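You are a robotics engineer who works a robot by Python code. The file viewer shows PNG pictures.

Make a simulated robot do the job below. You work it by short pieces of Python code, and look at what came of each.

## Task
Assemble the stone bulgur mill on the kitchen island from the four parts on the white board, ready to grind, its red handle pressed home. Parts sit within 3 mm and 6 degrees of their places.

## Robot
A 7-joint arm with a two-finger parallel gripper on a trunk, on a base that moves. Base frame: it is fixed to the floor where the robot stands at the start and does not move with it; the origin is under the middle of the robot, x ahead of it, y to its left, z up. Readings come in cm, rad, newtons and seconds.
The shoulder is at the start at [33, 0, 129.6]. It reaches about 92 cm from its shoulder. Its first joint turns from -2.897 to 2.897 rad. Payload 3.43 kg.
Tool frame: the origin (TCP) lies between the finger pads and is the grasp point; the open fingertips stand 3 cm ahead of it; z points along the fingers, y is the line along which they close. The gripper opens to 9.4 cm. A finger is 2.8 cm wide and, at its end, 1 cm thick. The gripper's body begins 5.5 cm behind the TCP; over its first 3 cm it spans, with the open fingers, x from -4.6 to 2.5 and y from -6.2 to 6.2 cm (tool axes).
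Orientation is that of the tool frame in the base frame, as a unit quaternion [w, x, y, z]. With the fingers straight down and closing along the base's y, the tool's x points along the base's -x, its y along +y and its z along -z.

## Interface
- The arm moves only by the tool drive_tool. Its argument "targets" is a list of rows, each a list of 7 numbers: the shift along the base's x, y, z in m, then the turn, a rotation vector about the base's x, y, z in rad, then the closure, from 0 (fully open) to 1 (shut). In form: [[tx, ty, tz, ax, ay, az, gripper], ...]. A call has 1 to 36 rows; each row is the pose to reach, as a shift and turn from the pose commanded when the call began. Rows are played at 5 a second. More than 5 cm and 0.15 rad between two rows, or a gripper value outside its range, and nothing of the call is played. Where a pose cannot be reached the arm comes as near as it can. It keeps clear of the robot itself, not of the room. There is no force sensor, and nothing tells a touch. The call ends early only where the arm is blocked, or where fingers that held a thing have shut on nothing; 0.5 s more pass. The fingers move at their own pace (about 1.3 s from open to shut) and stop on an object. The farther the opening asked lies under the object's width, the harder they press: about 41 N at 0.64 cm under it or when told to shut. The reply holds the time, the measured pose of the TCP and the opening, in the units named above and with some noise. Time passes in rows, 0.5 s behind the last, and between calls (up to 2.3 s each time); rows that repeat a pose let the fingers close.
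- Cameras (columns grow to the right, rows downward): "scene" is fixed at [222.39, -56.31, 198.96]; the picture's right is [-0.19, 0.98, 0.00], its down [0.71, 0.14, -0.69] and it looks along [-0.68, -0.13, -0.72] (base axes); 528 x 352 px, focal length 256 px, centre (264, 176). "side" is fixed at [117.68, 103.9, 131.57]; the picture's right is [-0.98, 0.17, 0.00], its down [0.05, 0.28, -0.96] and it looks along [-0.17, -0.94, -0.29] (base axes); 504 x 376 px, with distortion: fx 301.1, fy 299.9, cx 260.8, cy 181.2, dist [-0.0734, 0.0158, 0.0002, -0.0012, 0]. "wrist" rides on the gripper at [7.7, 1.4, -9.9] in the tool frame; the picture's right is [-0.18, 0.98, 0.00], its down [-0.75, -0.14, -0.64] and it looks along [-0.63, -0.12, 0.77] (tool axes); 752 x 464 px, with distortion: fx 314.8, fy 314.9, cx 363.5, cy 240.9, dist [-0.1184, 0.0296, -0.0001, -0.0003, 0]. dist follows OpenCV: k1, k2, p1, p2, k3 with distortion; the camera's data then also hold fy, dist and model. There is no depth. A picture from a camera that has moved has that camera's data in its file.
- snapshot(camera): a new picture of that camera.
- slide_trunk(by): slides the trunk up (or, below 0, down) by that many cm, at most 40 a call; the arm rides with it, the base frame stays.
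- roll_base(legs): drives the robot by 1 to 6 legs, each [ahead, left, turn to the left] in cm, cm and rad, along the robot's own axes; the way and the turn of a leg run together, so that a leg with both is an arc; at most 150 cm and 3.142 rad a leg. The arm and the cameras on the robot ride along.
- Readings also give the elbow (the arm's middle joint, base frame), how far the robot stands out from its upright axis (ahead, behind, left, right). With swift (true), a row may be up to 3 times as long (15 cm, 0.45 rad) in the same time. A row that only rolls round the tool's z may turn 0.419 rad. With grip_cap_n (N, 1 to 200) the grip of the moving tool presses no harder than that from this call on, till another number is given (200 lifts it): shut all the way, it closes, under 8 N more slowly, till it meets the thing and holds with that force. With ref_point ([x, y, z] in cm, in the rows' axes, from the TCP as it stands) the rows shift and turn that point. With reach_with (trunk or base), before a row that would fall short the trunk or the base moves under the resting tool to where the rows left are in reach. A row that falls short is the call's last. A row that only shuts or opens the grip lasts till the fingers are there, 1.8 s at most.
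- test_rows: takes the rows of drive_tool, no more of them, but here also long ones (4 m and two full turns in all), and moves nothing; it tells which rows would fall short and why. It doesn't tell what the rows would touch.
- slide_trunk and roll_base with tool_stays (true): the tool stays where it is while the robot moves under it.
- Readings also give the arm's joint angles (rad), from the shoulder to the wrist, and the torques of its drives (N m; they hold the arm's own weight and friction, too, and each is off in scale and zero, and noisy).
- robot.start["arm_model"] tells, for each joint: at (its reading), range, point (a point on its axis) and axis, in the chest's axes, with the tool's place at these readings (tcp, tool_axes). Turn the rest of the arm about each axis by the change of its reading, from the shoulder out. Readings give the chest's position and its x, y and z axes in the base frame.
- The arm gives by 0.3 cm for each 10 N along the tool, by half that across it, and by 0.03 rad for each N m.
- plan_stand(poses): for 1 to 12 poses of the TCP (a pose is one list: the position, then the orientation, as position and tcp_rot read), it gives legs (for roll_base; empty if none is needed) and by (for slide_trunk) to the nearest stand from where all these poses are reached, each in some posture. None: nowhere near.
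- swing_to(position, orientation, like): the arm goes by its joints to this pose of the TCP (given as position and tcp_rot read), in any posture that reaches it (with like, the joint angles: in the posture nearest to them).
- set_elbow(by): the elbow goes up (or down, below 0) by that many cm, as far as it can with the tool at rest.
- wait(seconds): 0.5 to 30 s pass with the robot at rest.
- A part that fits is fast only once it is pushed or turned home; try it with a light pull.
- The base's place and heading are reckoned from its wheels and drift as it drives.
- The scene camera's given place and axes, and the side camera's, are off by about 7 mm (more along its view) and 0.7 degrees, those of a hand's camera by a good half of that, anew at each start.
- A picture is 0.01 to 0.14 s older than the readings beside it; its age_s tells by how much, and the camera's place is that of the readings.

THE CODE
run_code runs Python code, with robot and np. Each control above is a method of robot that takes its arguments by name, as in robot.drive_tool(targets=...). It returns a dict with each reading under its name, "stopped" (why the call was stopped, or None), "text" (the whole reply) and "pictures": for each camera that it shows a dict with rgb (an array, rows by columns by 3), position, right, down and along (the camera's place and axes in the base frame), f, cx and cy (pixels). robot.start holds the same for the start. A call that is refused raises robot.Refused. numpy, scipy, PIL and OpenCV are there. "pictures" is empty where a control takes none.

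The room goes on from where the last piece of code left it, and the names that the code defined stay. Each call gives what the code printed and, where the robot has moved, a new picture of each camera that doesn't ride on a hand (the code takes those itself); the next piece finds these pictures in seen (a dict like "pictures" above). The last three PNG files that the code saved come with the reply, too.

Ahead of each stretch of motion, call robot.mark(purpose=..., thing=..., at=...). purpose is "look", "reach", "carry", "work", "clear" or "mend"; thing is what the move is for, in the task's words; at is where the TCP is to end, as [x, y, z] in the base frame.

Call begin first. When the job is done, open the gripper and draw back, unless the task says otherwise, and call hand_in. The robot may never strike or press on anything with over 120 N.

Request:
begin()

```text
The code runs in /workdir/runs/start0.
clock: 0.0
position: [66.28, -23.89, 119.55]
tcp_rot: [0.001, 0.001, 1.0, -0.001]
finger_gap: 9.42
joint angles: [-0.305, 1.588, 1.292, 1.876, -1.674, -1.831, -1.587]
joint torques: [-0.18, 20.16, -7.51, -0.5, -0.97, 0.08, -0.02]
elbow: [69.44, 7.42, 131.56]
trunk travel left (down, up): [-49.1, 11.9]
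robot x, y, heading: [0.29, 0.02, -0.001]
stands out: [78.7, 45.0, 34.4, 34.5]
chest position: [33.07, -0.0, 129.57]
chest axes: [[1.0, 0.0, -0.0002], [0.0, 1.0, 0.0], [0.0002, 0.0, 1.0]]
at 0 s; pictures: scene, side
```

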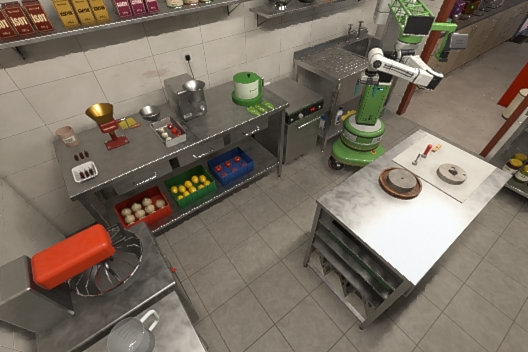

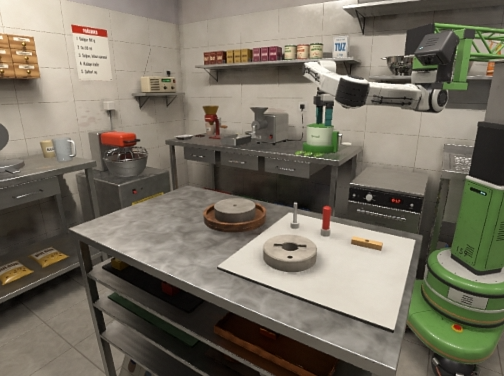

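```python
from PIL import Image
import cv2
print(robot.start.keys())
print(robot.start['arm_model'])
print({k:v for k,v in robot.start.items() if k not in ('pictures','arm_model')})
def save(im,name,box=None,s=1):
    I=Image.fromarray(im)
    if box: I=I.crop(box)
    I=I.resize((int(I.width*s),int(I.height*s)),Image.BICUBIC); I.save(name)
P=robot.start['pictures']
print({c:{k:v for k,v in P[c].items() if k!='rgb'} for c in P})
save(P['side']['rgb'],'a.png',(190,180,420,320),5)
save(P['scene']['rgb'],'b.png',(360,120,510,220),7)
w=robot.snapshot(camera='wrist')
print(w['text'])
save(w['pictures']['wrist']['rgb'],'c.png',None,1.5)
print({k:v for k,v in w['pictures']['wrist'].items() if k!='rgb'})
```

```text
dict_keys(['stopped', 'text', 'clock', 'position', 'tcp_rot', 'finger_gap', 'joint angles', 'joint torques', 'elbow', 'trunk travel left (down, up)', 'robot x, y, heading', 'stands out', 'chest position', 'chest axes', 'pictures', 'arm_model'])
{'at': [-0.30613, 1.58825, 1.29172, 1.87588, -1.67395, -1.8312, -1.58581], 'range': [[-2.86234, 2.86234], [-1.15192, 2.16421], [-2.56563, 2.56563], [0.03491, 2.56563], [-2.86234, 2.86234], [-2.00713, 2.00713], [-3.00197, 3.00197]], 'point': [[-0.03, 0.0, 10.03], [-0.03, 0.0, 0.03], [10.58, 3.35, 0.23], [36.41, 7.73, 1.72], [39.99, -2.4, 4.8], [33.21, -23.92, 10.56], [33.21, -23.92, 3.56]], 'axis': [[0.0002, 0.0, -1.0], [0.3013, -0.9535, 0.0001], [0.9534, 0.3012, 0.0177], [0.0992, -0.2576, -0.9611], [-0.0145, -0.9662, 0.2574], [-0.9999, 0.015, -0.0002], [0.0002, 0.0, -1.0]], 'slides': [False, False, False, False, False, False, False], 'tcp': [33.21, -23.92, -9.94], 'tool_axes': [[-1.0, 0.0, -0.0002], [0.0, 1.0, 0.0], [0.0002, 0.0, -1.0]]}
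{'stopped': None, 'text': 'clock: 0.0\nposition: [66.28, -23.89, 119.55]\ntcp_rot: [0.001, 0.001, 1.0, -0.001]\nfinger_gap: 9.42\njoint angles: [-0.305, 1.588, 1.292, 1.876, -1.674, -1.831, -1.587]\njoint torques: [-0.18, 20.16, -7.51, -0.5, -0.97, 0.08, -0.02]\nelbow: [69.44, 7.42, 131.56]\ntrunk travel left (down, up): [-49.1, 11.9]\nrobot x, y, heading: [0.29, 0.02, -0.001]\nstands out: [78.7, 45.0, 34.4, 34.5]\nchest position: [33.07, -0.0, 129.57]\nchest axes: [[1.0, 0.0, -0.0002], [0.0, 1.0, 0.0], [0.0002, 0.0, 1.0]]', 'clock': 0.0, 'position': [66.28, -23.89, 119.55], 'tcp_rot': [0.001, 0.001, 1.0, -0.001], 'finger_gap': 9.42, 'joint angles': [-0.305, 1.588, 1.292, 1.876, -1.674, -1.831, -1.587], 'joint torques': [-0.18, 20.16, -7.51, -0.5, -0.97, 0.08, -0.02], 'elbow': [69.44, 7.42, 131.56], 'trunk travel left (down, up)': [-49.1, 11.9], 'robot x, y, heading': [0.29, 0.02, -0.001], 'stands out': [78.7, 45.0, 34.4, 34.5], 'chest position': [33.07, -0.0, 129.57], 'chest axes': [[1.0, 0.0, -0.0002], [0.0, 1.0, 0.0], [0.0002, 0.0, 1.0]]}
{'scene': {'position': array([222.39, -56.31, 198.96]), 'right': array([-0.1914,  0.9815,  0.    ]), 'down': array([ 0.7059,  0.1377, -0.6948]), 'along': array([-0.682 , -0.133 , -0.7192]), 'f': 256.3, 'cx': 264.0, 'cy': 176.0, 'age_s': 0.095}, 'wrist': {'position': array([ 58.48, -22.47, 129.46]), 'right': array([ 1.827e-01,  9.832e-01, -8.000e-04]), 'down': array([ 0.7535, -0.1395,  0.6424]), 'along': array([ 0.6314, -0.118 , -0.7663]), 'f': 314.8, 'cx': 363.5, 'cy': 240.9, 'fy': 314.9, 'dist': array([-1.184e-01,  2.960e-02, -1.000e-04, -3.000e-04,  0.000e+00]), 'model': 'radial', 'age_s': 0.112}, 'side': {'position': array([117.68, 103.9 , 131.57]), 'right': array([-0.985 ,  0.1727,  0.    ]), 'down': array([ 0.0493,  0.281 , -0.9584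]), 'along': array([-0.1656, -0.944 , -0.2853]), 'f': 301.1, 'cx': 260.8, 'cy': 181.2, 'fy': 299.9, 'dist': array([-0.0734,  0.0158,  0.0002, -0.0012,  0.    ]), 'model': 'radial', 'age_s': 0.103}}
taken
{'position': array([ 58.48, -22.47, 129.46]), 'right': array([ 1.827e-01,  9.832e-01, -8.000e-04]), 'down': array([ 0.7535, -0.1395,  0.6424]), 'along': array([ 0.6314, -0.118 , -0.7663]), 'f': 314.8, 'cx': 363.5, 'cy': 240.9, 'fy': 314.9, 'dist': array([-1.184e-01,  2.960e-02, -1.000e-04, -3.000e-04,  0.000e+00]), 'model': 'radial', 'age_s': 0.112}
at 0 s; pictures: a.png, b.png, c.png
```

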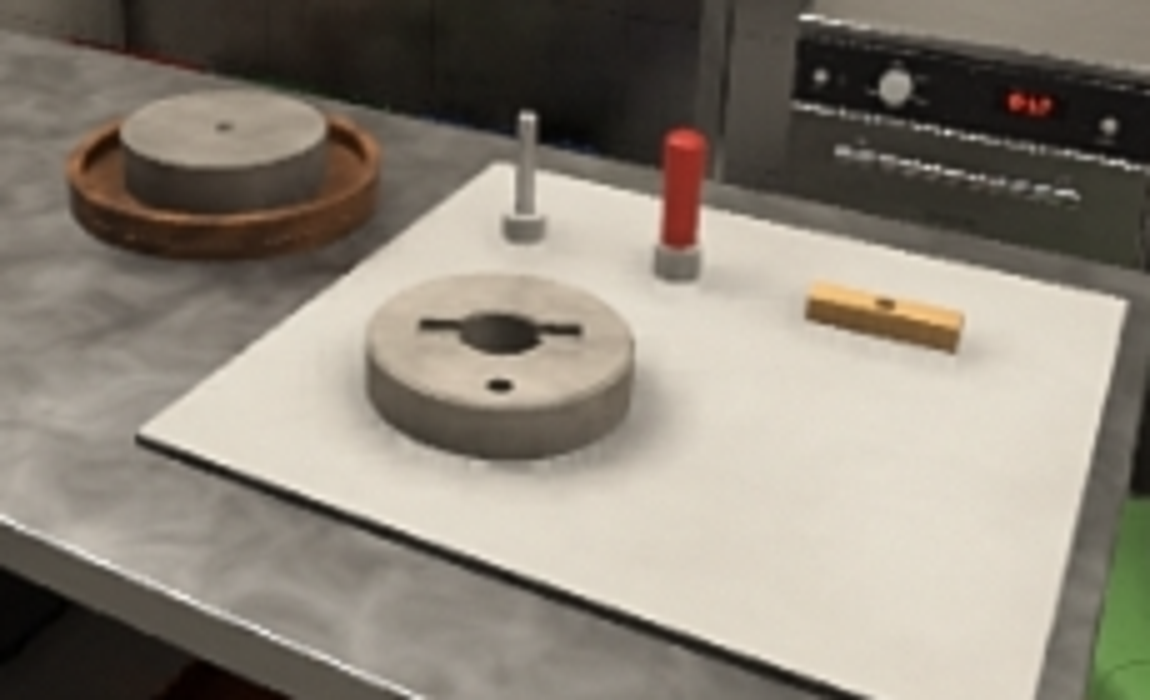

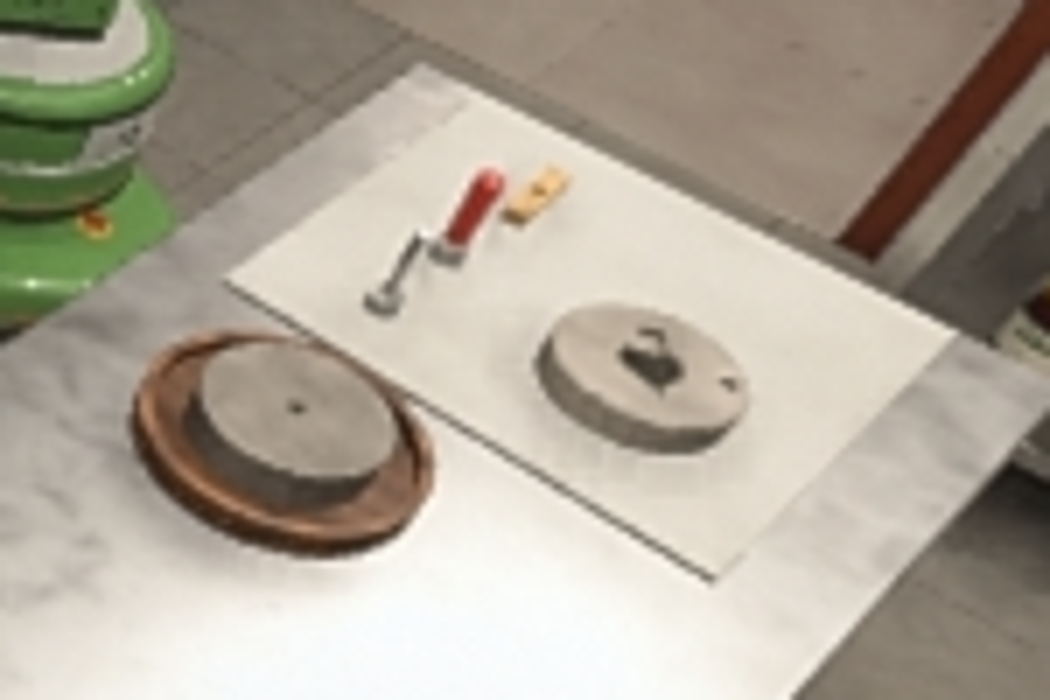

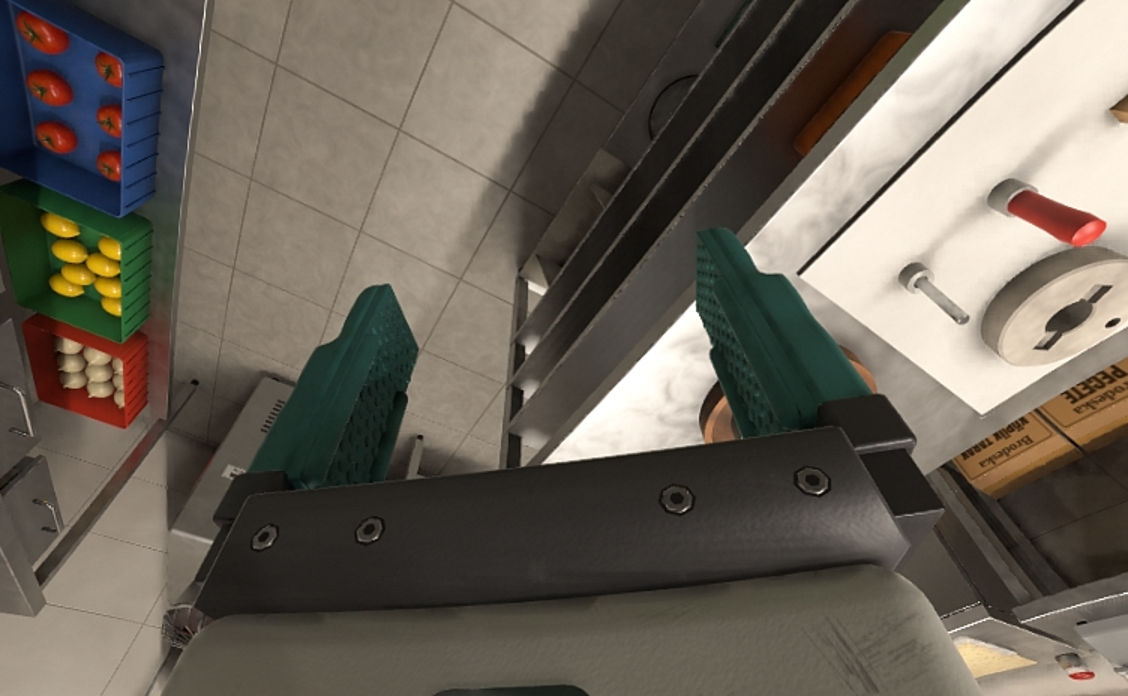

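```python
from scipy.spatial.transform import Rotation as Rot
from scipy.optimize import least_squares
np.set_printoptions(precision=3,suppress=True,linewidth=150)
def KD(c):
    K=np.array([[c['f'],0,c['cx']],[0,c.get('fy',c['f']),c['cy']],[0,0,1.]])
    return K,np.array(c.get('dist',np.zeros(5)),float)
def Rc(c):
    R=np.array([c['right'],c['down'],c['along']],float); u,s,v=np.linalg.svd(R); return u@v
def ray(c,uv):
    K,D=KD(c)
    p=cv2.undistortPointsIter(np.array(uv,float).reshape(-1,1,2),K,D,None,None,(3,100,1e-9)).reshape(-1,2)
    d=np.c_[p,np.ones(len(p))]@Rc(c); d/=np.linalg.norm(d,axis=1)[:,None]
    return d if np.ndim(uv)>1 else d[0]
def proj(c,X):
    K,D=KD(c); X=np.array(X,float); Y=(X.reshape(-1,3)-c['position'])@Rc(c).T
    p=cv2.projectPoints(Y,np.zeros(3),np.zeros(3),K,D)[0].reshape(-1,2)
    return p if X.ndim>1 else p[0]
def onz(c,uv,z):
    d=ray(c,uv); o=np.array(c['position']); t=(z-o[2])/d[...,2]
    return o+d*np.asarray(t)[...,None]
def tri(obs):
    A=np.zeros((3,3));b=np.zeros(3)
    for c,uv in obs:
        d=ray(c,uv);M=np.eye(3)-np.outer(d,d);A+=M;b+=M@c['position']
    X=np.linalg.solve(A,b)
    return X,[np.round(proj(c,X)-uv,1) for c,uv in obs]
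S=P['side'];C=P['scene'];W0=w['pictures']['wrist']
sa=lambda u,v:(190+u/5-.5,180+v/5-.5)
sb=lambda u,v:(360+u/7-.5,120+v/7-.5)
sc=lambda u,v:(u/1.5-.5,v/1.5-.5)
pts={'basehole':[(S,sa(224,127)),(C,sb(297,406))],
'pintop':[(S,sa(527,113)),(C,sb(420,236)),(W0,sc(962,319))],
'pincollar':[(S,sa(524,217)),(C,sb(385,296)),(W0,sc(919,277))],
'handtop':[(S,sa(685,133)),(C,sb(492,176)),(W0,sc(1090,232))],
'bridge':[(S,sa(885,303)),(C,sb(539,191))],
'eye':[(S,sa(500,332)),(C,sb(651,364)),(W0,sc(1070,318))],
'hhole':[(S,sa(499,385)),(C,sb(729,383)),(W0,sc(1112,323))],
'boardc1':[(S,sa(497,163)),(C,sb(224,279)),(W0,sc(800,274))],
'boardc2':[(S,sa(138,434)),(C,sb(715,578)),(W0,sc(982,414))],
'boardc3':[(S,sa(1127,301)),(C,sb(476,92))]}
for k,o in pts.items(): print(k,*tri(o))
save(W0['rgb'],'c.png',(560,60,752,280),5)
```

```text
basehole [108.934   1.69   92.787] [array([ 1.5, -1.7]), array([0.1, 1.4])]
pintop [89.207 12.82  96.053] [array([2.6, 0. ]), array([-1.8,  1.4]), array([6., 6.])]
pincollar [88.989 12.948 88.632] [array([ 3.1, -0.5]), array([-1.7,  1.5]), array([4.9, 5.4])]
handtop [80.89  19.998 96.933] [array([ 2.7, -0.4]), array([-2.1,  1.7]), array([10.7,  5.8])]
bridge [72.157 30.364 89.985] [array([ 1.8, -2.4]), array([-0.2,  1.4])]
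eye [96.142 31.949 90.61 ] [array([ 2.9, -0.2]), array([-2. ,  1.7]), array([7.4, 4.7])]
hhole [97.698 37.436 90.721] [array([ 3.1, -0.5]), array([-2.2,  1.9]), array([9.3, 4.4])]
boardc1 [87.383  0.024 87.246] [array([ 2.8, -0.4]), array([-1.4,  1.2]), array([3.7, 5.2])]
boardc2 [116.28   32.881  86.831] [array([ 3., -0.]), array([-1.8,  1.7]), array([5. , 3.8])]
boardc3 [54.392 29.527 88.116] [array([ 2.2, -3. ]), array([-0.4,  1.7])]
at 0 s; pictures: c.png
```

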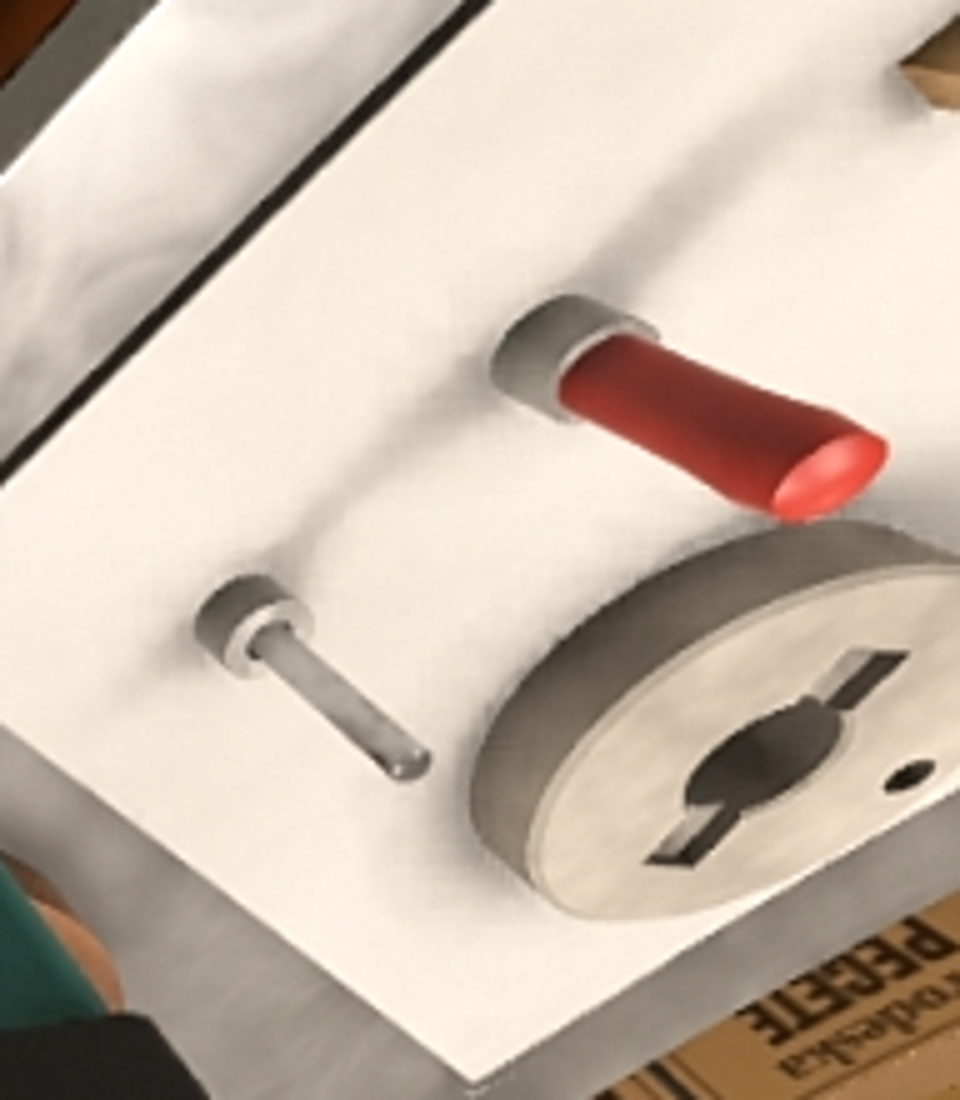

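```python
def shot(cam,n=6):
    ims=[];ps=[]
    for i in range(n):
        r=robot.snapshot(camera=cam);p=r['pictures'][cam];ims.append(p['rgb'].astype(float));ps.append(p)
    q=dict(ps[-1]);q['rgb']=np.clip(np.mean(ims,0)+.5,0,255).astype(np.uint8)
    for k in ('position','right','down','along'): q[k]=np.mean([p[k] for p in ps],0)
    return q
S=shot('side',10);C=shot('scene',10);W0=shot('wrist',10)
print(robot.snapshot(camera='wrist').keys())
print([robot.snapshot(camera='wrist')['pictures']['wrist']['position'] for i in range(3)])
save(S['rgb'],'a.png',None,2.5)
save(C['rgb'],'b.png',(290,0,528,340),3.5)
save(S['rgb'],'c.png',(290,40,370,140),9)
for uv in [(420,129),(318,200),(510,175),(415,283)]: print(onz(C,uv,86.5))
for uv in [(70,228),(190,186),(421,235)]: print(onz(S,uv,86.5))
```

```text
dict_keys(['stopped', 'text', 'taken', 'pictures'])
[array([ 58.48, -22.47, 129.46]), array([ 58.48, -22.47, 129.46]), array([ 58.48, -22.47, 129.46])]
[46.048 27.15  86.5  ]
[128.293 -43.878  86.5  ]
[86.075 70.602 86.5  ]
[166.67  -0.29  86.5 ]
[167.364   0.086  86.5  ]
[127.809 -43.032  86.5  ]
[49.91  25.928 86.5  ]
at 0 s; pictures: a.png, b.png, c.png
```

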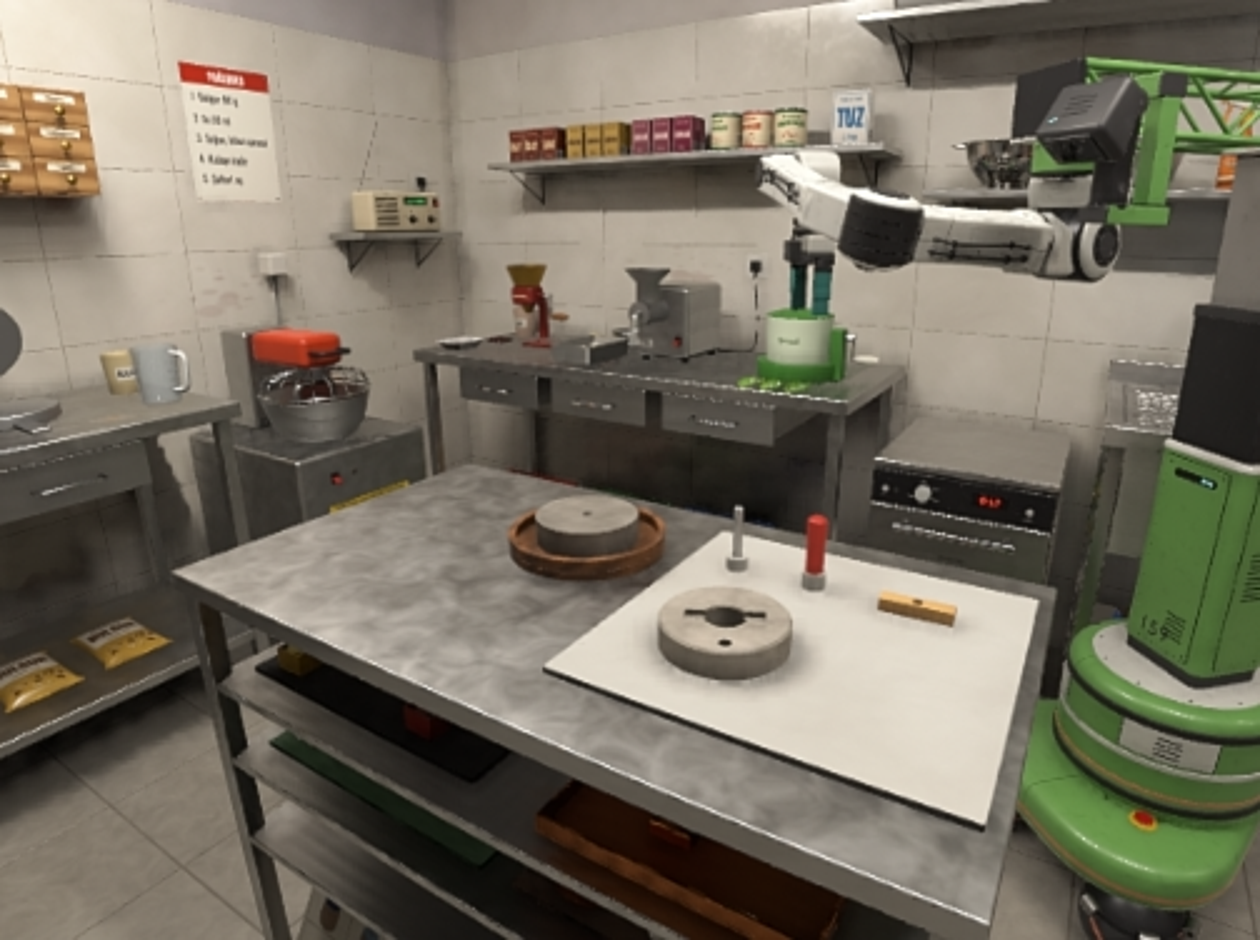

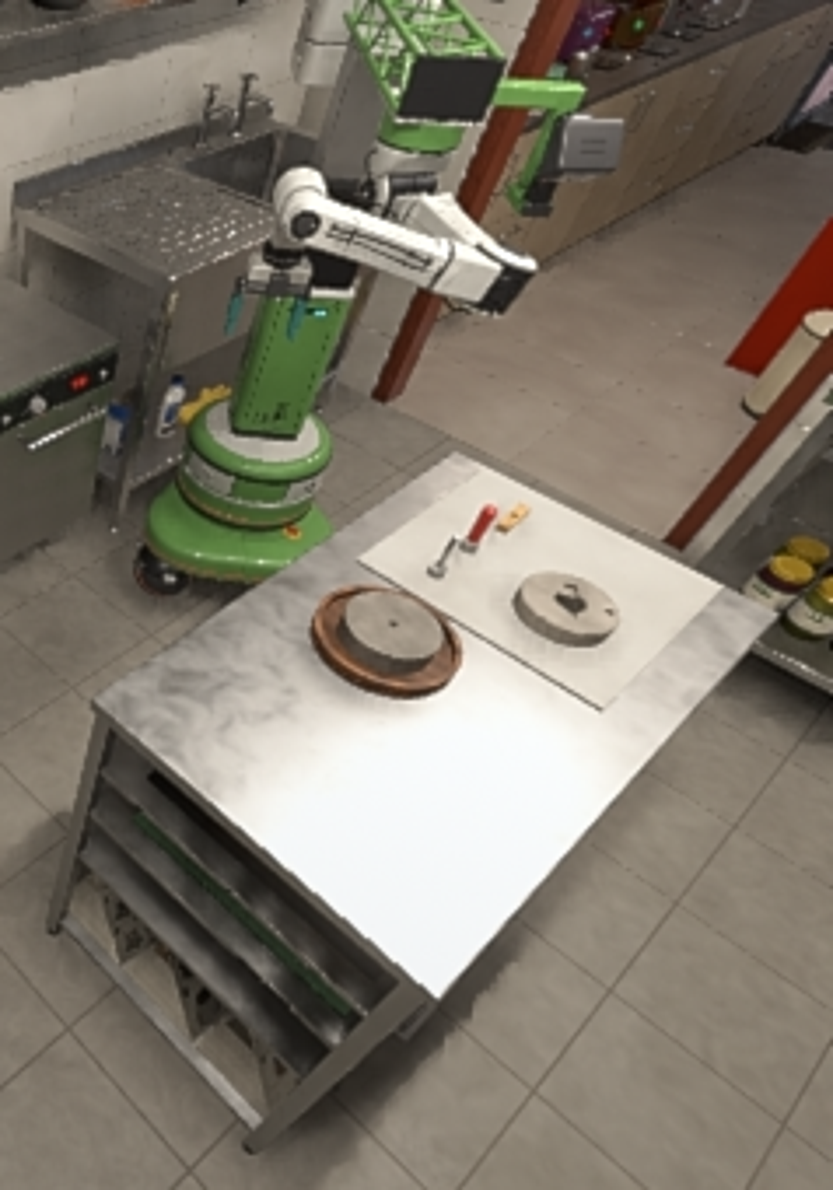

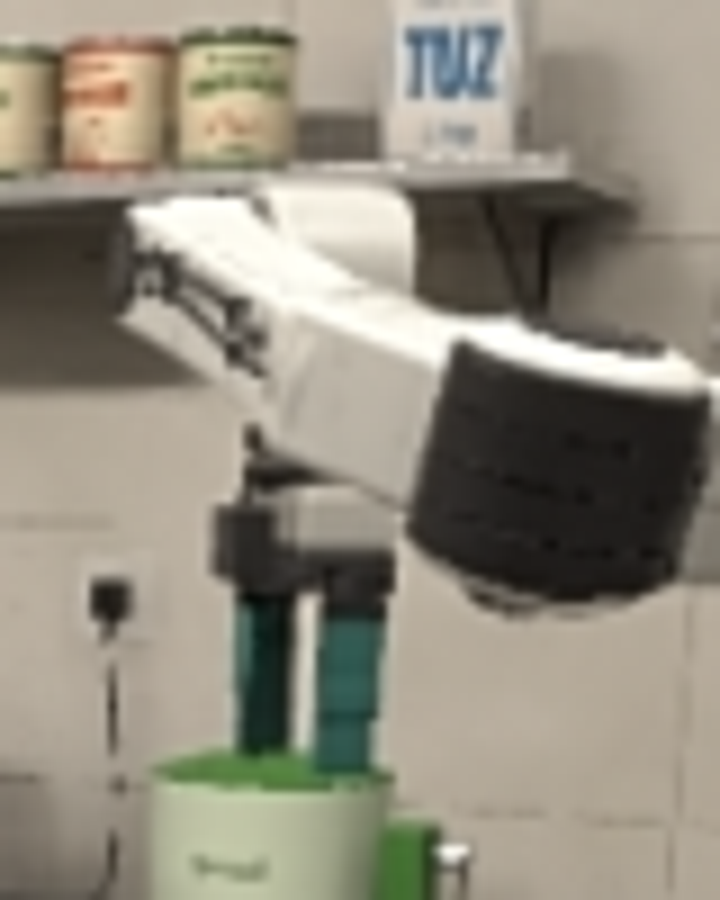

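```python
es=np.array([.753,-.658,0]);en=np.array([.658,.753,0])
sn=lambda X:np.array([np.dot(X,es),np.dot(X,en),X[2]])
save(C['rgb'],'b.png',(240,0,480,200),5)
for nm,o in {'countercorner':[(S,(849/2.5,404/2.5)),(C,(289,103))],'oven_r':[(S,(1060/2.5,490/2.5)),(C,(323,98))],'oven_l':[(S,(875/2.5,458/2.5)),(C,(287,116))]}.items():
    X,e=tri(o);print(nm,X,sn(X),e)
for uv in [(283,165),(318,148),(279,177),(324,146)]:
    X=onz(C,uv,0);print(uv,X,sn(X))
```

```text
countercorner [ 34.975 -72.262  89.612] [ 73.884 -31.4    89.612] [array([ 0.7, -1.1]), array([-0.2,  1.1])]
oven_r [ -8.487 -43.805  73.294] [ 22.433 -38.57   73.294] [array([ 0.9, -1.3]), array([-0.2,  1. ])]
oven_l [ 26.237 -73.798  73.075] [ 68.315 -38.306  73.075] [array([-0.3,  0.4]), array([ 0. , -0.4])]
(283, 165) [ 12.728 -75.398   0.   ] [ 59.196 -48.4     0.   ]
(318, 148) [-24.86  -38.135   0.   ] [  6.374 -45.073   0.   ]
(279, 177) [ 32.108 -76.983   0.   ] [ 74.832 -36.842   0.   ]
(324, 146) [-30.077 -31.149   0.   ] [ -2.152 -43.246   0.   ]
at 0 s; pictures: b.png
```

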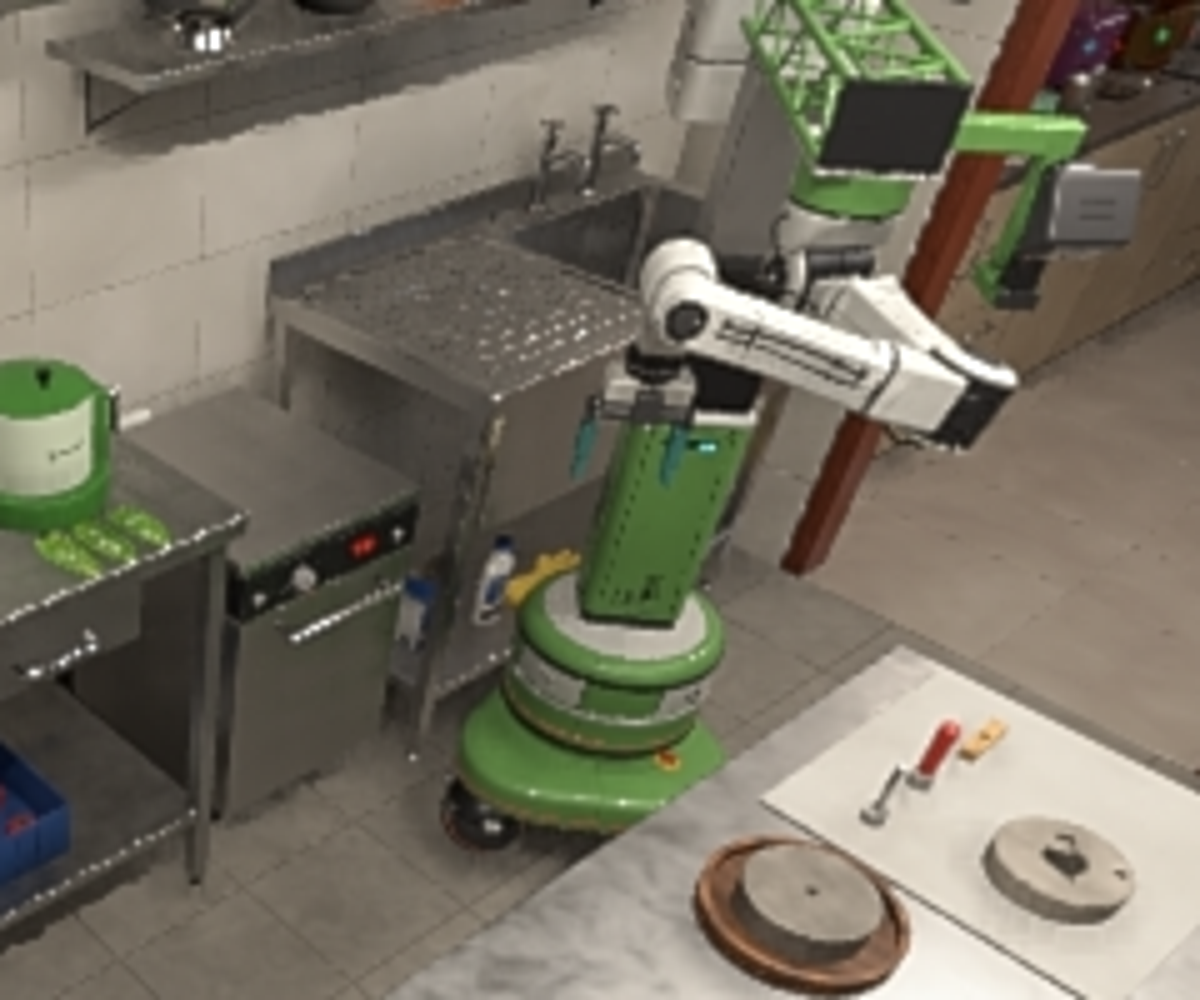

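```python
X,e=tri([(C,(240+667/5-.5,761/5-.5)),(S,(1143/2.5-.5,822/2.5-.5))]);print(X,e)
for uv in [(460,740),(470,710),(505,692),(480,775),(560,797),(640,805),(722,752),(690,712)]:
    Y=onz(C,(240+uv[0]/5-.5,uv[1]/5-.5),X[2]-3);print(uv,Y,sn(Y))
for uv in [(1020,800),(1045,705),(1100,860),(1190,885),(1255,840)]:
    Y=onz(S,(uv[0]/2.5-.5,uv[1]/2.5-.5),X[2]-3);print(uv,Y,sn(Y))
print('sinkleg',sn(onz(C,(240+412/5,757/5),0)), 'counter leg',sn(onz(C,(240+197/5,880/5),0)))
def Rdown(yaw):  # yaw about base z from the nominal fingers-down pose
    return Rot.from_euler('z',yaw)*Rot.from_matrix(np.diag([-1.,1,-1]))
def quat(R): q=R.as_quat(); return [q[3],q[0],q[1],q[2]]
def unq(q): return Rot.from_quat([q[1],q[2],q[3],q[0]])
# directions of slot and bridge
for c,a,b,z in [(S,sa(420,324),sa(581,329),90.7),(S,sa(812,288),sa(962,317),89.5),(C,sb(517,212),sb(560,170),89.5)]:
    A,B=onz(c,a,z),onz(c,b,z);print(A,B,np.linalg.norm(A-B),np.degrees(np.arctan2(*(A-B)[[1,0]])))
for a,b in [(sa(366,340),sa(635,342)),(sa(458,333),sa(542,333))]:
    print(np.linalg.norm(onz(S,a,90.7)-onz(S,b,90.7)))
poses=[[*p,*quat(Rdown(y))] for p,y in [((109,1.7,93),0),((109,1.7,110),0),((96,32,89),0),((96,32,106),0),((72,30,89),1),((111,7,112),0)]]
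print(robot.plan_stand(poses=poses)['text'])
```

```text
[ 9.314 13.653 29.651] [array([-0.1,  1.3]), array([ 1.7, -2.2])]
(460, 740) [  4.731 -26.731  26.651] [ 21.152 -17.016  26.651]
(470, 710) [ -5.89  -24.741  26.651] [ 11.844 -22.505  26.651]
(505, 692) [-13.744 -17.282  26.651] [  1.022 -22.057  26.651]
(480, 775) [ 15.228 -22.607  26.651] [26.342 -7.003 26.651]
(560, 797) [18.944 -6.907 26.651] [18.809  7.264 26.651]
(640, 805) [18.327  8.586 26.651] [ 8.151 18.525 26.651]
(722, 752) [-1.729 26.639 26.651] [-18.83   18.921  26.651]
(690, 712) [-14.228  21.589  26.651] [-24.919   6.895  26.651]
(1020, 800) [27.374  1.69  26.651] [19.501 19.285 26.651]
(1045, 705) [  2.266 -24.831  26.651] [ 18.045 -17.207  26.651]
(1100, 860) [22.594 18.138 26.651] [ 5.078 28.524 26.651]
(1190, 885) [11.259 26.366 26.651] [-8.871 27.262 26.651]
(1255, 840) [-8.999 20.611 26.651] [-20.339   9.598  26.651]
sinkleg [  6.821 -37.461   0.   ] counter leg [ 73.526 -37.721   0.   ]
[101.178  30.365  90.7  ] [92.495 32.536 90.7  ] 8.950052282484517 -14.036779031573902
[76.359 28.169 89.5  ] [69.339 33.318 89.5  ] 8.705795136050122 -36.25887346460112
[73.658 28.386 89.5  ] [66.171 34.083 89.5  ] 9.407691835491505 -37.27182035866694
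14.71166628071586
4.645191985891051
legs: [[22.5, 0.0, 0.0]]
by: 0.0
at 0 s; pictures: scene, side
```

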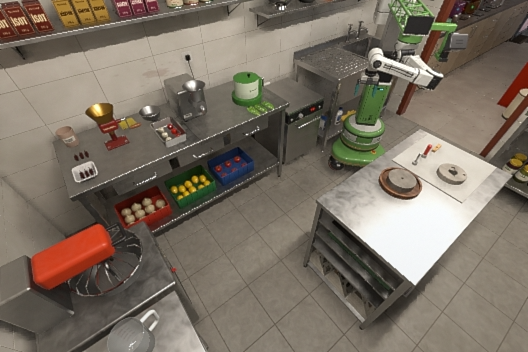

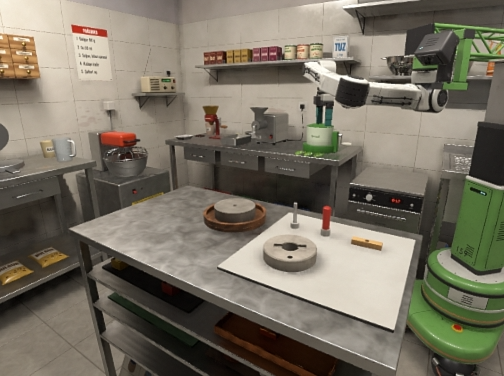

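```python
robot.mark(purpose='reach',thing='steel pin of the mill',at=[89.1,12.9,97])
r=robot.roll_base(legs=[[25,-11,0]]);print(r['text'])
W1=shot('wrist');save(W1['rgb'],'c.png',None,1.6)
print({k:v for k,v in W1.items() if k!='rgb'})
```

```text
clock: 2.7
position: [90.31, -34.81, 119.64]
tcp_rot: [0.001, 0.002, 1.0, -0.001]
finger_gap: 9.42
joint angles: [-0.305, 1.588, 1.292, 1.876, -1.674, -1.831, -1.587]
joint torques: [-0.2, 20.3, -7.08, -0.35, -0.84, 0.08, -0.01]
elbow: [93.54, -3.56, 131.09]
trunk travel left (down, up): [-49.1, 11.9]
robot x, y, heading: [24.0, -10.88, -0.002]
stands out: [78.7, 45.0, 33.1, 30.1]
chest position: [57.06, -10.98, 129.6]
chest axes: [[1.0, -0.0017, 0.0], [0.0017, 1.0, -0.0001], [0.0, 0.0001, 1.0]]
{'position': array([ 82.48, -33.32, 129.7 ]), 'right': array([0.186, 0.983, 0.   ]), 'down': array([ 0.755, -0.143,  0.641]), 'along': array([ 0.629, -0.119, -0.768]), 'f': 314.8, 'cx': 363.5, 'cy': 240.9, 'fy': 314.9, 'dist': array([-0.118,  0.03 , -0.   , -0.   ,  0.   ]), 'model': 'radial', 'age_s': 0.101}
at 3 s; pictures: scene, side, c.png
```

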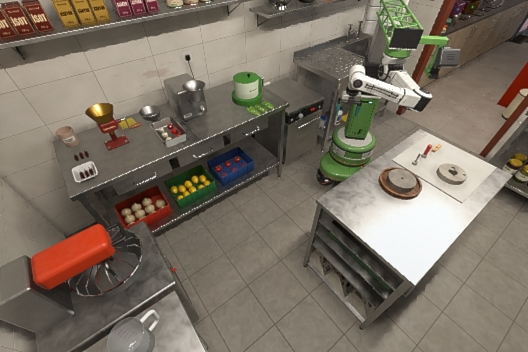

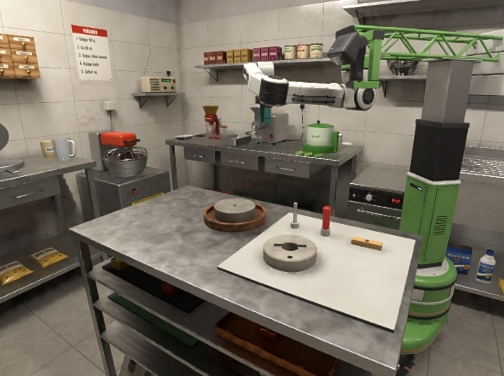

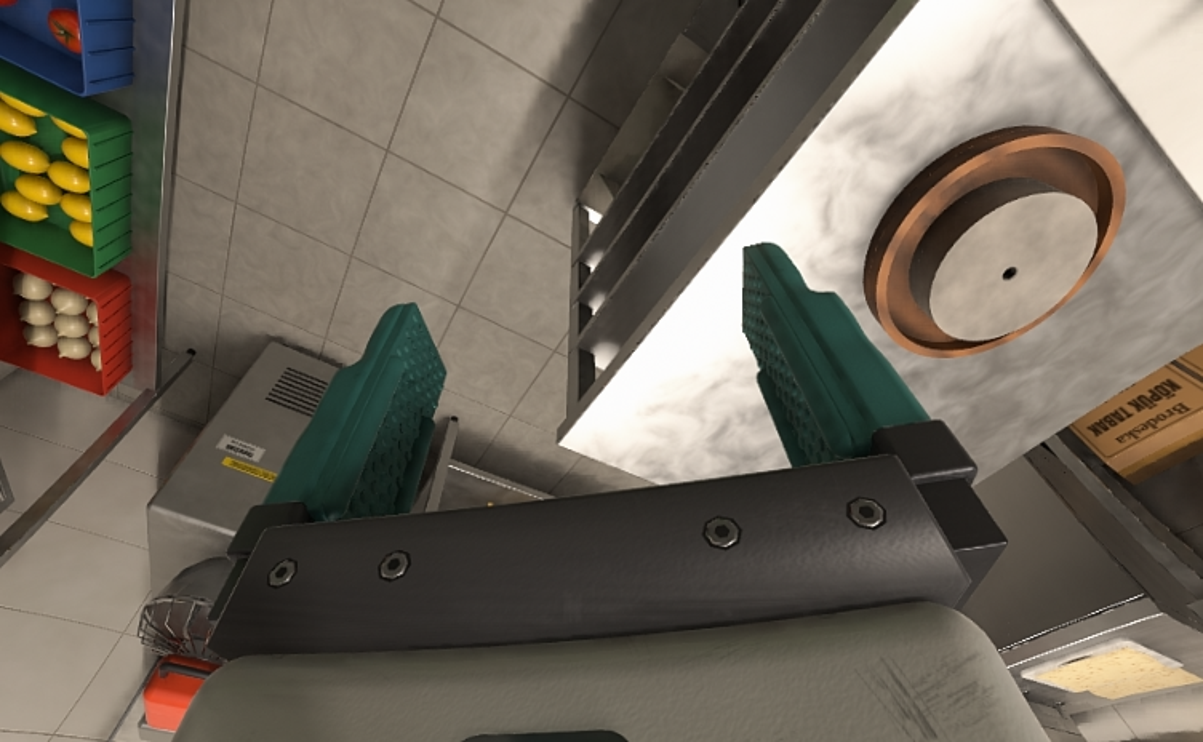

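```python
from scipy.spatial.transform import Slerp
from scipy.ndimage import gaussian_filter1d
cmd={'p':np.array([90.30,-34.85,119.62]),'R':Rdown(-0.002),'g':0.0}
last=r
LOG=[]
def plan(wps,v=18.,w=0.55,blend=2.0,minrows=2,start=None):
    # wps: list of (p,R,g); rounded corners, eased speed
    st=start or cmd
    ps=[st['p']];Rs=[st['R']];gs=[st['g']]
    for p,R,g in wps:
        ps.append(ps[-1] if p is None else np.array(p,float));Rs.append(Rs[-1] if R is None else R);gs.append(gs[-1] if g is None else g)
    T=[0]
    for i in range(1,len(ps)):
        T.append(T[-1]+max(np.linalg.norm(ps[i]-ps[i-1])/v,(Rs[i]*Rs[i-1].inv()).magnitude()/w,1e-3))
    T=np.array(T);tt=np.linspace(0,T[-1],600)
    Pp=np.array([np.interp(tt,T,np.array(ps)[:,k]) for k in range(3)]).T
    if len(wps)>1 and blend>0:
        sg=blend/v/(tt[1]-tt[0])
        ext=np.r_[2*Pp[0]-Pp[:0:-1],Pp,2*Pp[-1]-Pp[-2::-1]]
        Pp=gaussian_filter1d(ext,sg,axis=0)[599:1199]
    ramp=0.5;dur=T[-1]+ramp if T[-1]>ramp else 2*np.sqrt(T[-1]*ramp)
    n=max(minrows,int(np.ceil(dur*5)));ts=np.linspace(0,dur,1000)
    vel=np.minimum(1,np.minimum(ts,dur-ts)/ramp);s=np.cumsum(vel);s=s/s[-1]*T[-1]
    us=np.interp(np.arange(1,n+1)/n*dur,ts,s);us=np.clip(us,0,T[-1]);us[-1]=T[-1]
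    sl=Slerp(T,Rot.concatenate(Rs));rows=[]
    for u in us:
        p=np.array([np.interp(u,tt,Pp[:,k]) for k in range(3)])
        rows.append([*((p-st['p'])/100),*(sl(u)*st['R'].inv()).as_rotvec(),float(np.interp(u,T,gs))])
    return [list(map(float,x)) for x in rows],{'p':ps[-1],'R':Rs[-1],'g':gs[-1]}
def brief(r):
    R=unq(r['tcp_rot'])
    print('t',r['clock'],'pos',r['position'],'err',np.array(r['position'])-cmd['p'],'rerr',(R*cmd['R'].inv()).as_rotvec(),'gap',r['finger_gap'],'stopped',r['stopped'])
    print('   q',r['joint angles'],'tau',r['joint torques'],'elbow',r['elbow'],'chest',r['chest position'])
def go(wps,v=18.,w=0.55,blend=2.0,minrows=2,**kw):
    global last
    rows,end=plan(wps,v,w,blend,minrows)
    r=robot.drive_tool(targets=rows,**kw);cmd.update(end);last=r;LOG.append((dict(cmd),{k:v for k,v in r.items() if k!='pictures'}))
    brief(r)
    if r['stopped']: print(r['text'])
    return r
def grip(g,**kw):
    global last
    r=robot.drive_tool(targets=[[0,0,0,0,0,0,g]],**kw);cmd['g']=g;last=r;LOG.append((dict(cmd),{k:v for k,v in r.items() if k!='pictures'}));brief(r);return r
def test(wps):
    rows=[[*((np.array(p)-cmd['p'])/100),*(R*cmd['R'].inv()).as_rotvec(),0] for p,R in wps]
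    print(robot.test_rows(targets=[list(map(float,x)) for x in rows])['text'])
gof=lambda gap:1-gap/9.42
V={}
def look(name,s=1.6,fn='c.png'):
    q=shot('wrist');q['tp']=np.array(last['position']);q['tR']=unq(last['tcp_rot']);q['cp']=cmd['p'].copy();q['cR']=cmd['R'];q['gap']=last['finger_gap'];q['q']=last['joint angles'];q['chest']=(last['chest position'],last['chest axes']);q['side']=shot('side');V[name]=q
    save(q['rgb'],fn,None,s);return q
look('w1')
R0=Rdown(0)
test([((90,-4,111),R0),((89,13,104),R0),((89,13,96),R0),((109,1.7,108),R0),((109,1.7,96),R0),((96,27,104),R0),((96,27,90),R0),((72,30,100),Rdown(-.65)),((72,30,90),Rdown(-.65))])
go([((90,-4,110),R0,0)])
look('w2',fn='a.png')
```

```text
every row is in reach
t 4.5 pos [90.12, -19.63, 114.7] err [  0.12 -15.63   4.7 ] rerr [-0.004  0.002 -0.012] gap 9.42 stopped stopped in row 8: the arm was blocked; the commanded pose is now the measured one
   q [-0.785, 1.569, 1.388, 2.133, -1.67, -1.723, -1.342] tau [-6.14, 18.91, -7.55, -0.77, -0.99, 0.06, 0.0] elbow [85.92, 12.94, 129.58] chest [57.1, -10.93, 129.11]
clock: 4.5
position: [90.12, -19.63, 114.7]
tcp_rot: [-0.001, 0.006, 1.0, -0.002]
finger_gap: 9.42
joint angles: [-0.785, 1.569, 1.388, 2.133, -1.67, -1.723, -1.342]
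joint torques: [-6.14, 18.91, -7.55, -0.77, -0.99, 0.06, 0.0]
elbow: [85.92, 12.94, 129.58]
joints allow a turn about the tool's z of: [4.363, 0.0]
trunk travel left (down, up): [-48.5, 12.5]
robot x, y, heading: [23.98, -10.87, -0.002]
stands out: [76.9, 45.0, 33.1, 29.7]
chest position: [57.1, -10.93, 129.11]
chest axes: [[1.0, -0.0015, -0.0002], [0.0015, 1.0, 0.0], [0.0002, 0.0, 1.0]]
stopped in row 8: the arm was blocked; the commanded pose is now the measured one
at 5 s; pictures: scene, side, c.png, a.png
```

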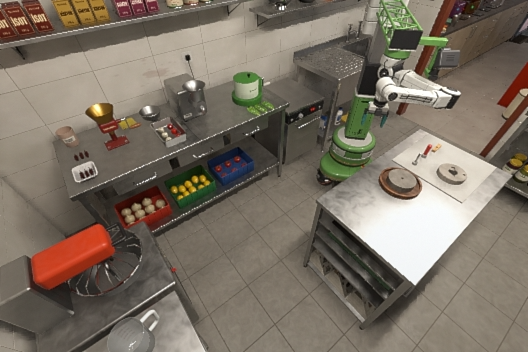

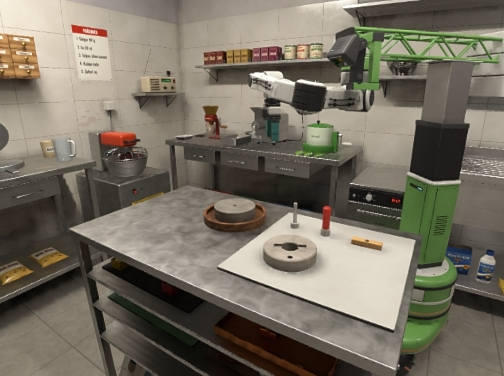

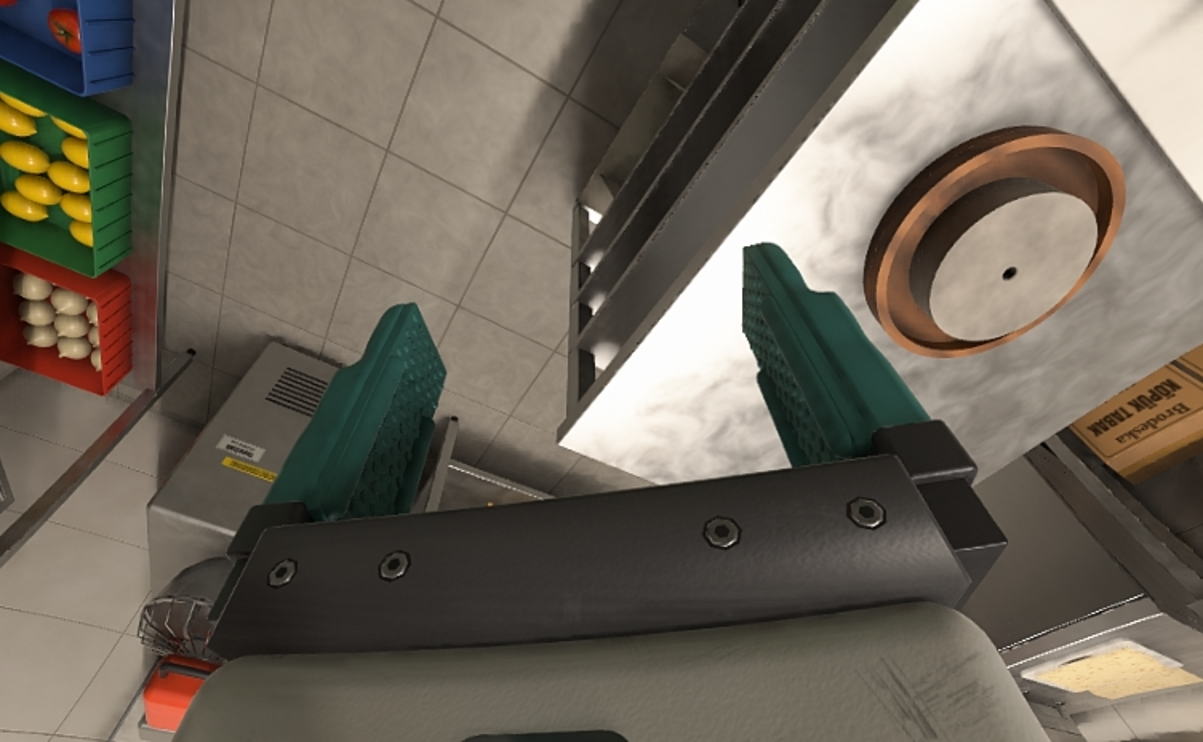

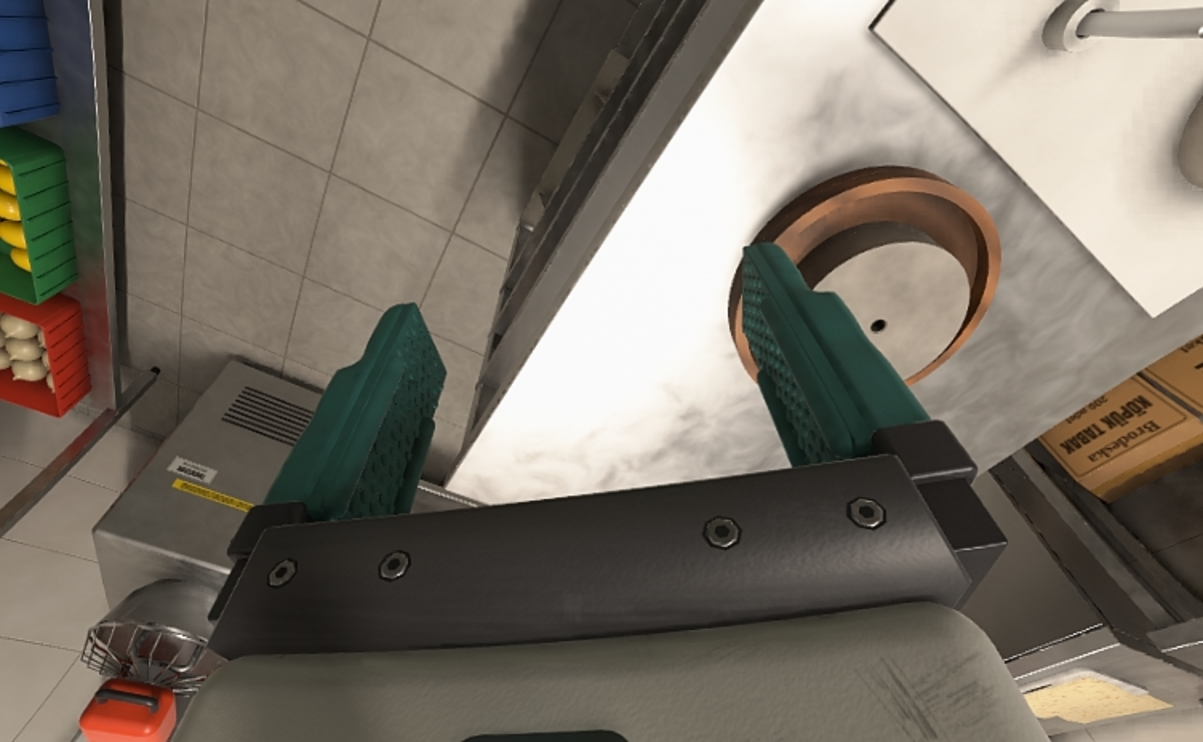

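```python
cmd.update(p=np.array(last['position']),R=unq(last['tcp_rot']))
V['w2']['cp']=cmd['p'].copy();V['w2']['cR']=cmd['R']
S2=shot('side',8);C2=shot('scene',8)
save(S2['rgb'],'a.png',(230,10,430,150),6)
save(C2['rgb'],'b.png',(340,0,480,130),8)
save(C['rgb'],'c.png',(350,0,490,110),7)
```

```text
at 5 s; pictures: a.png, b.png, c.png
```

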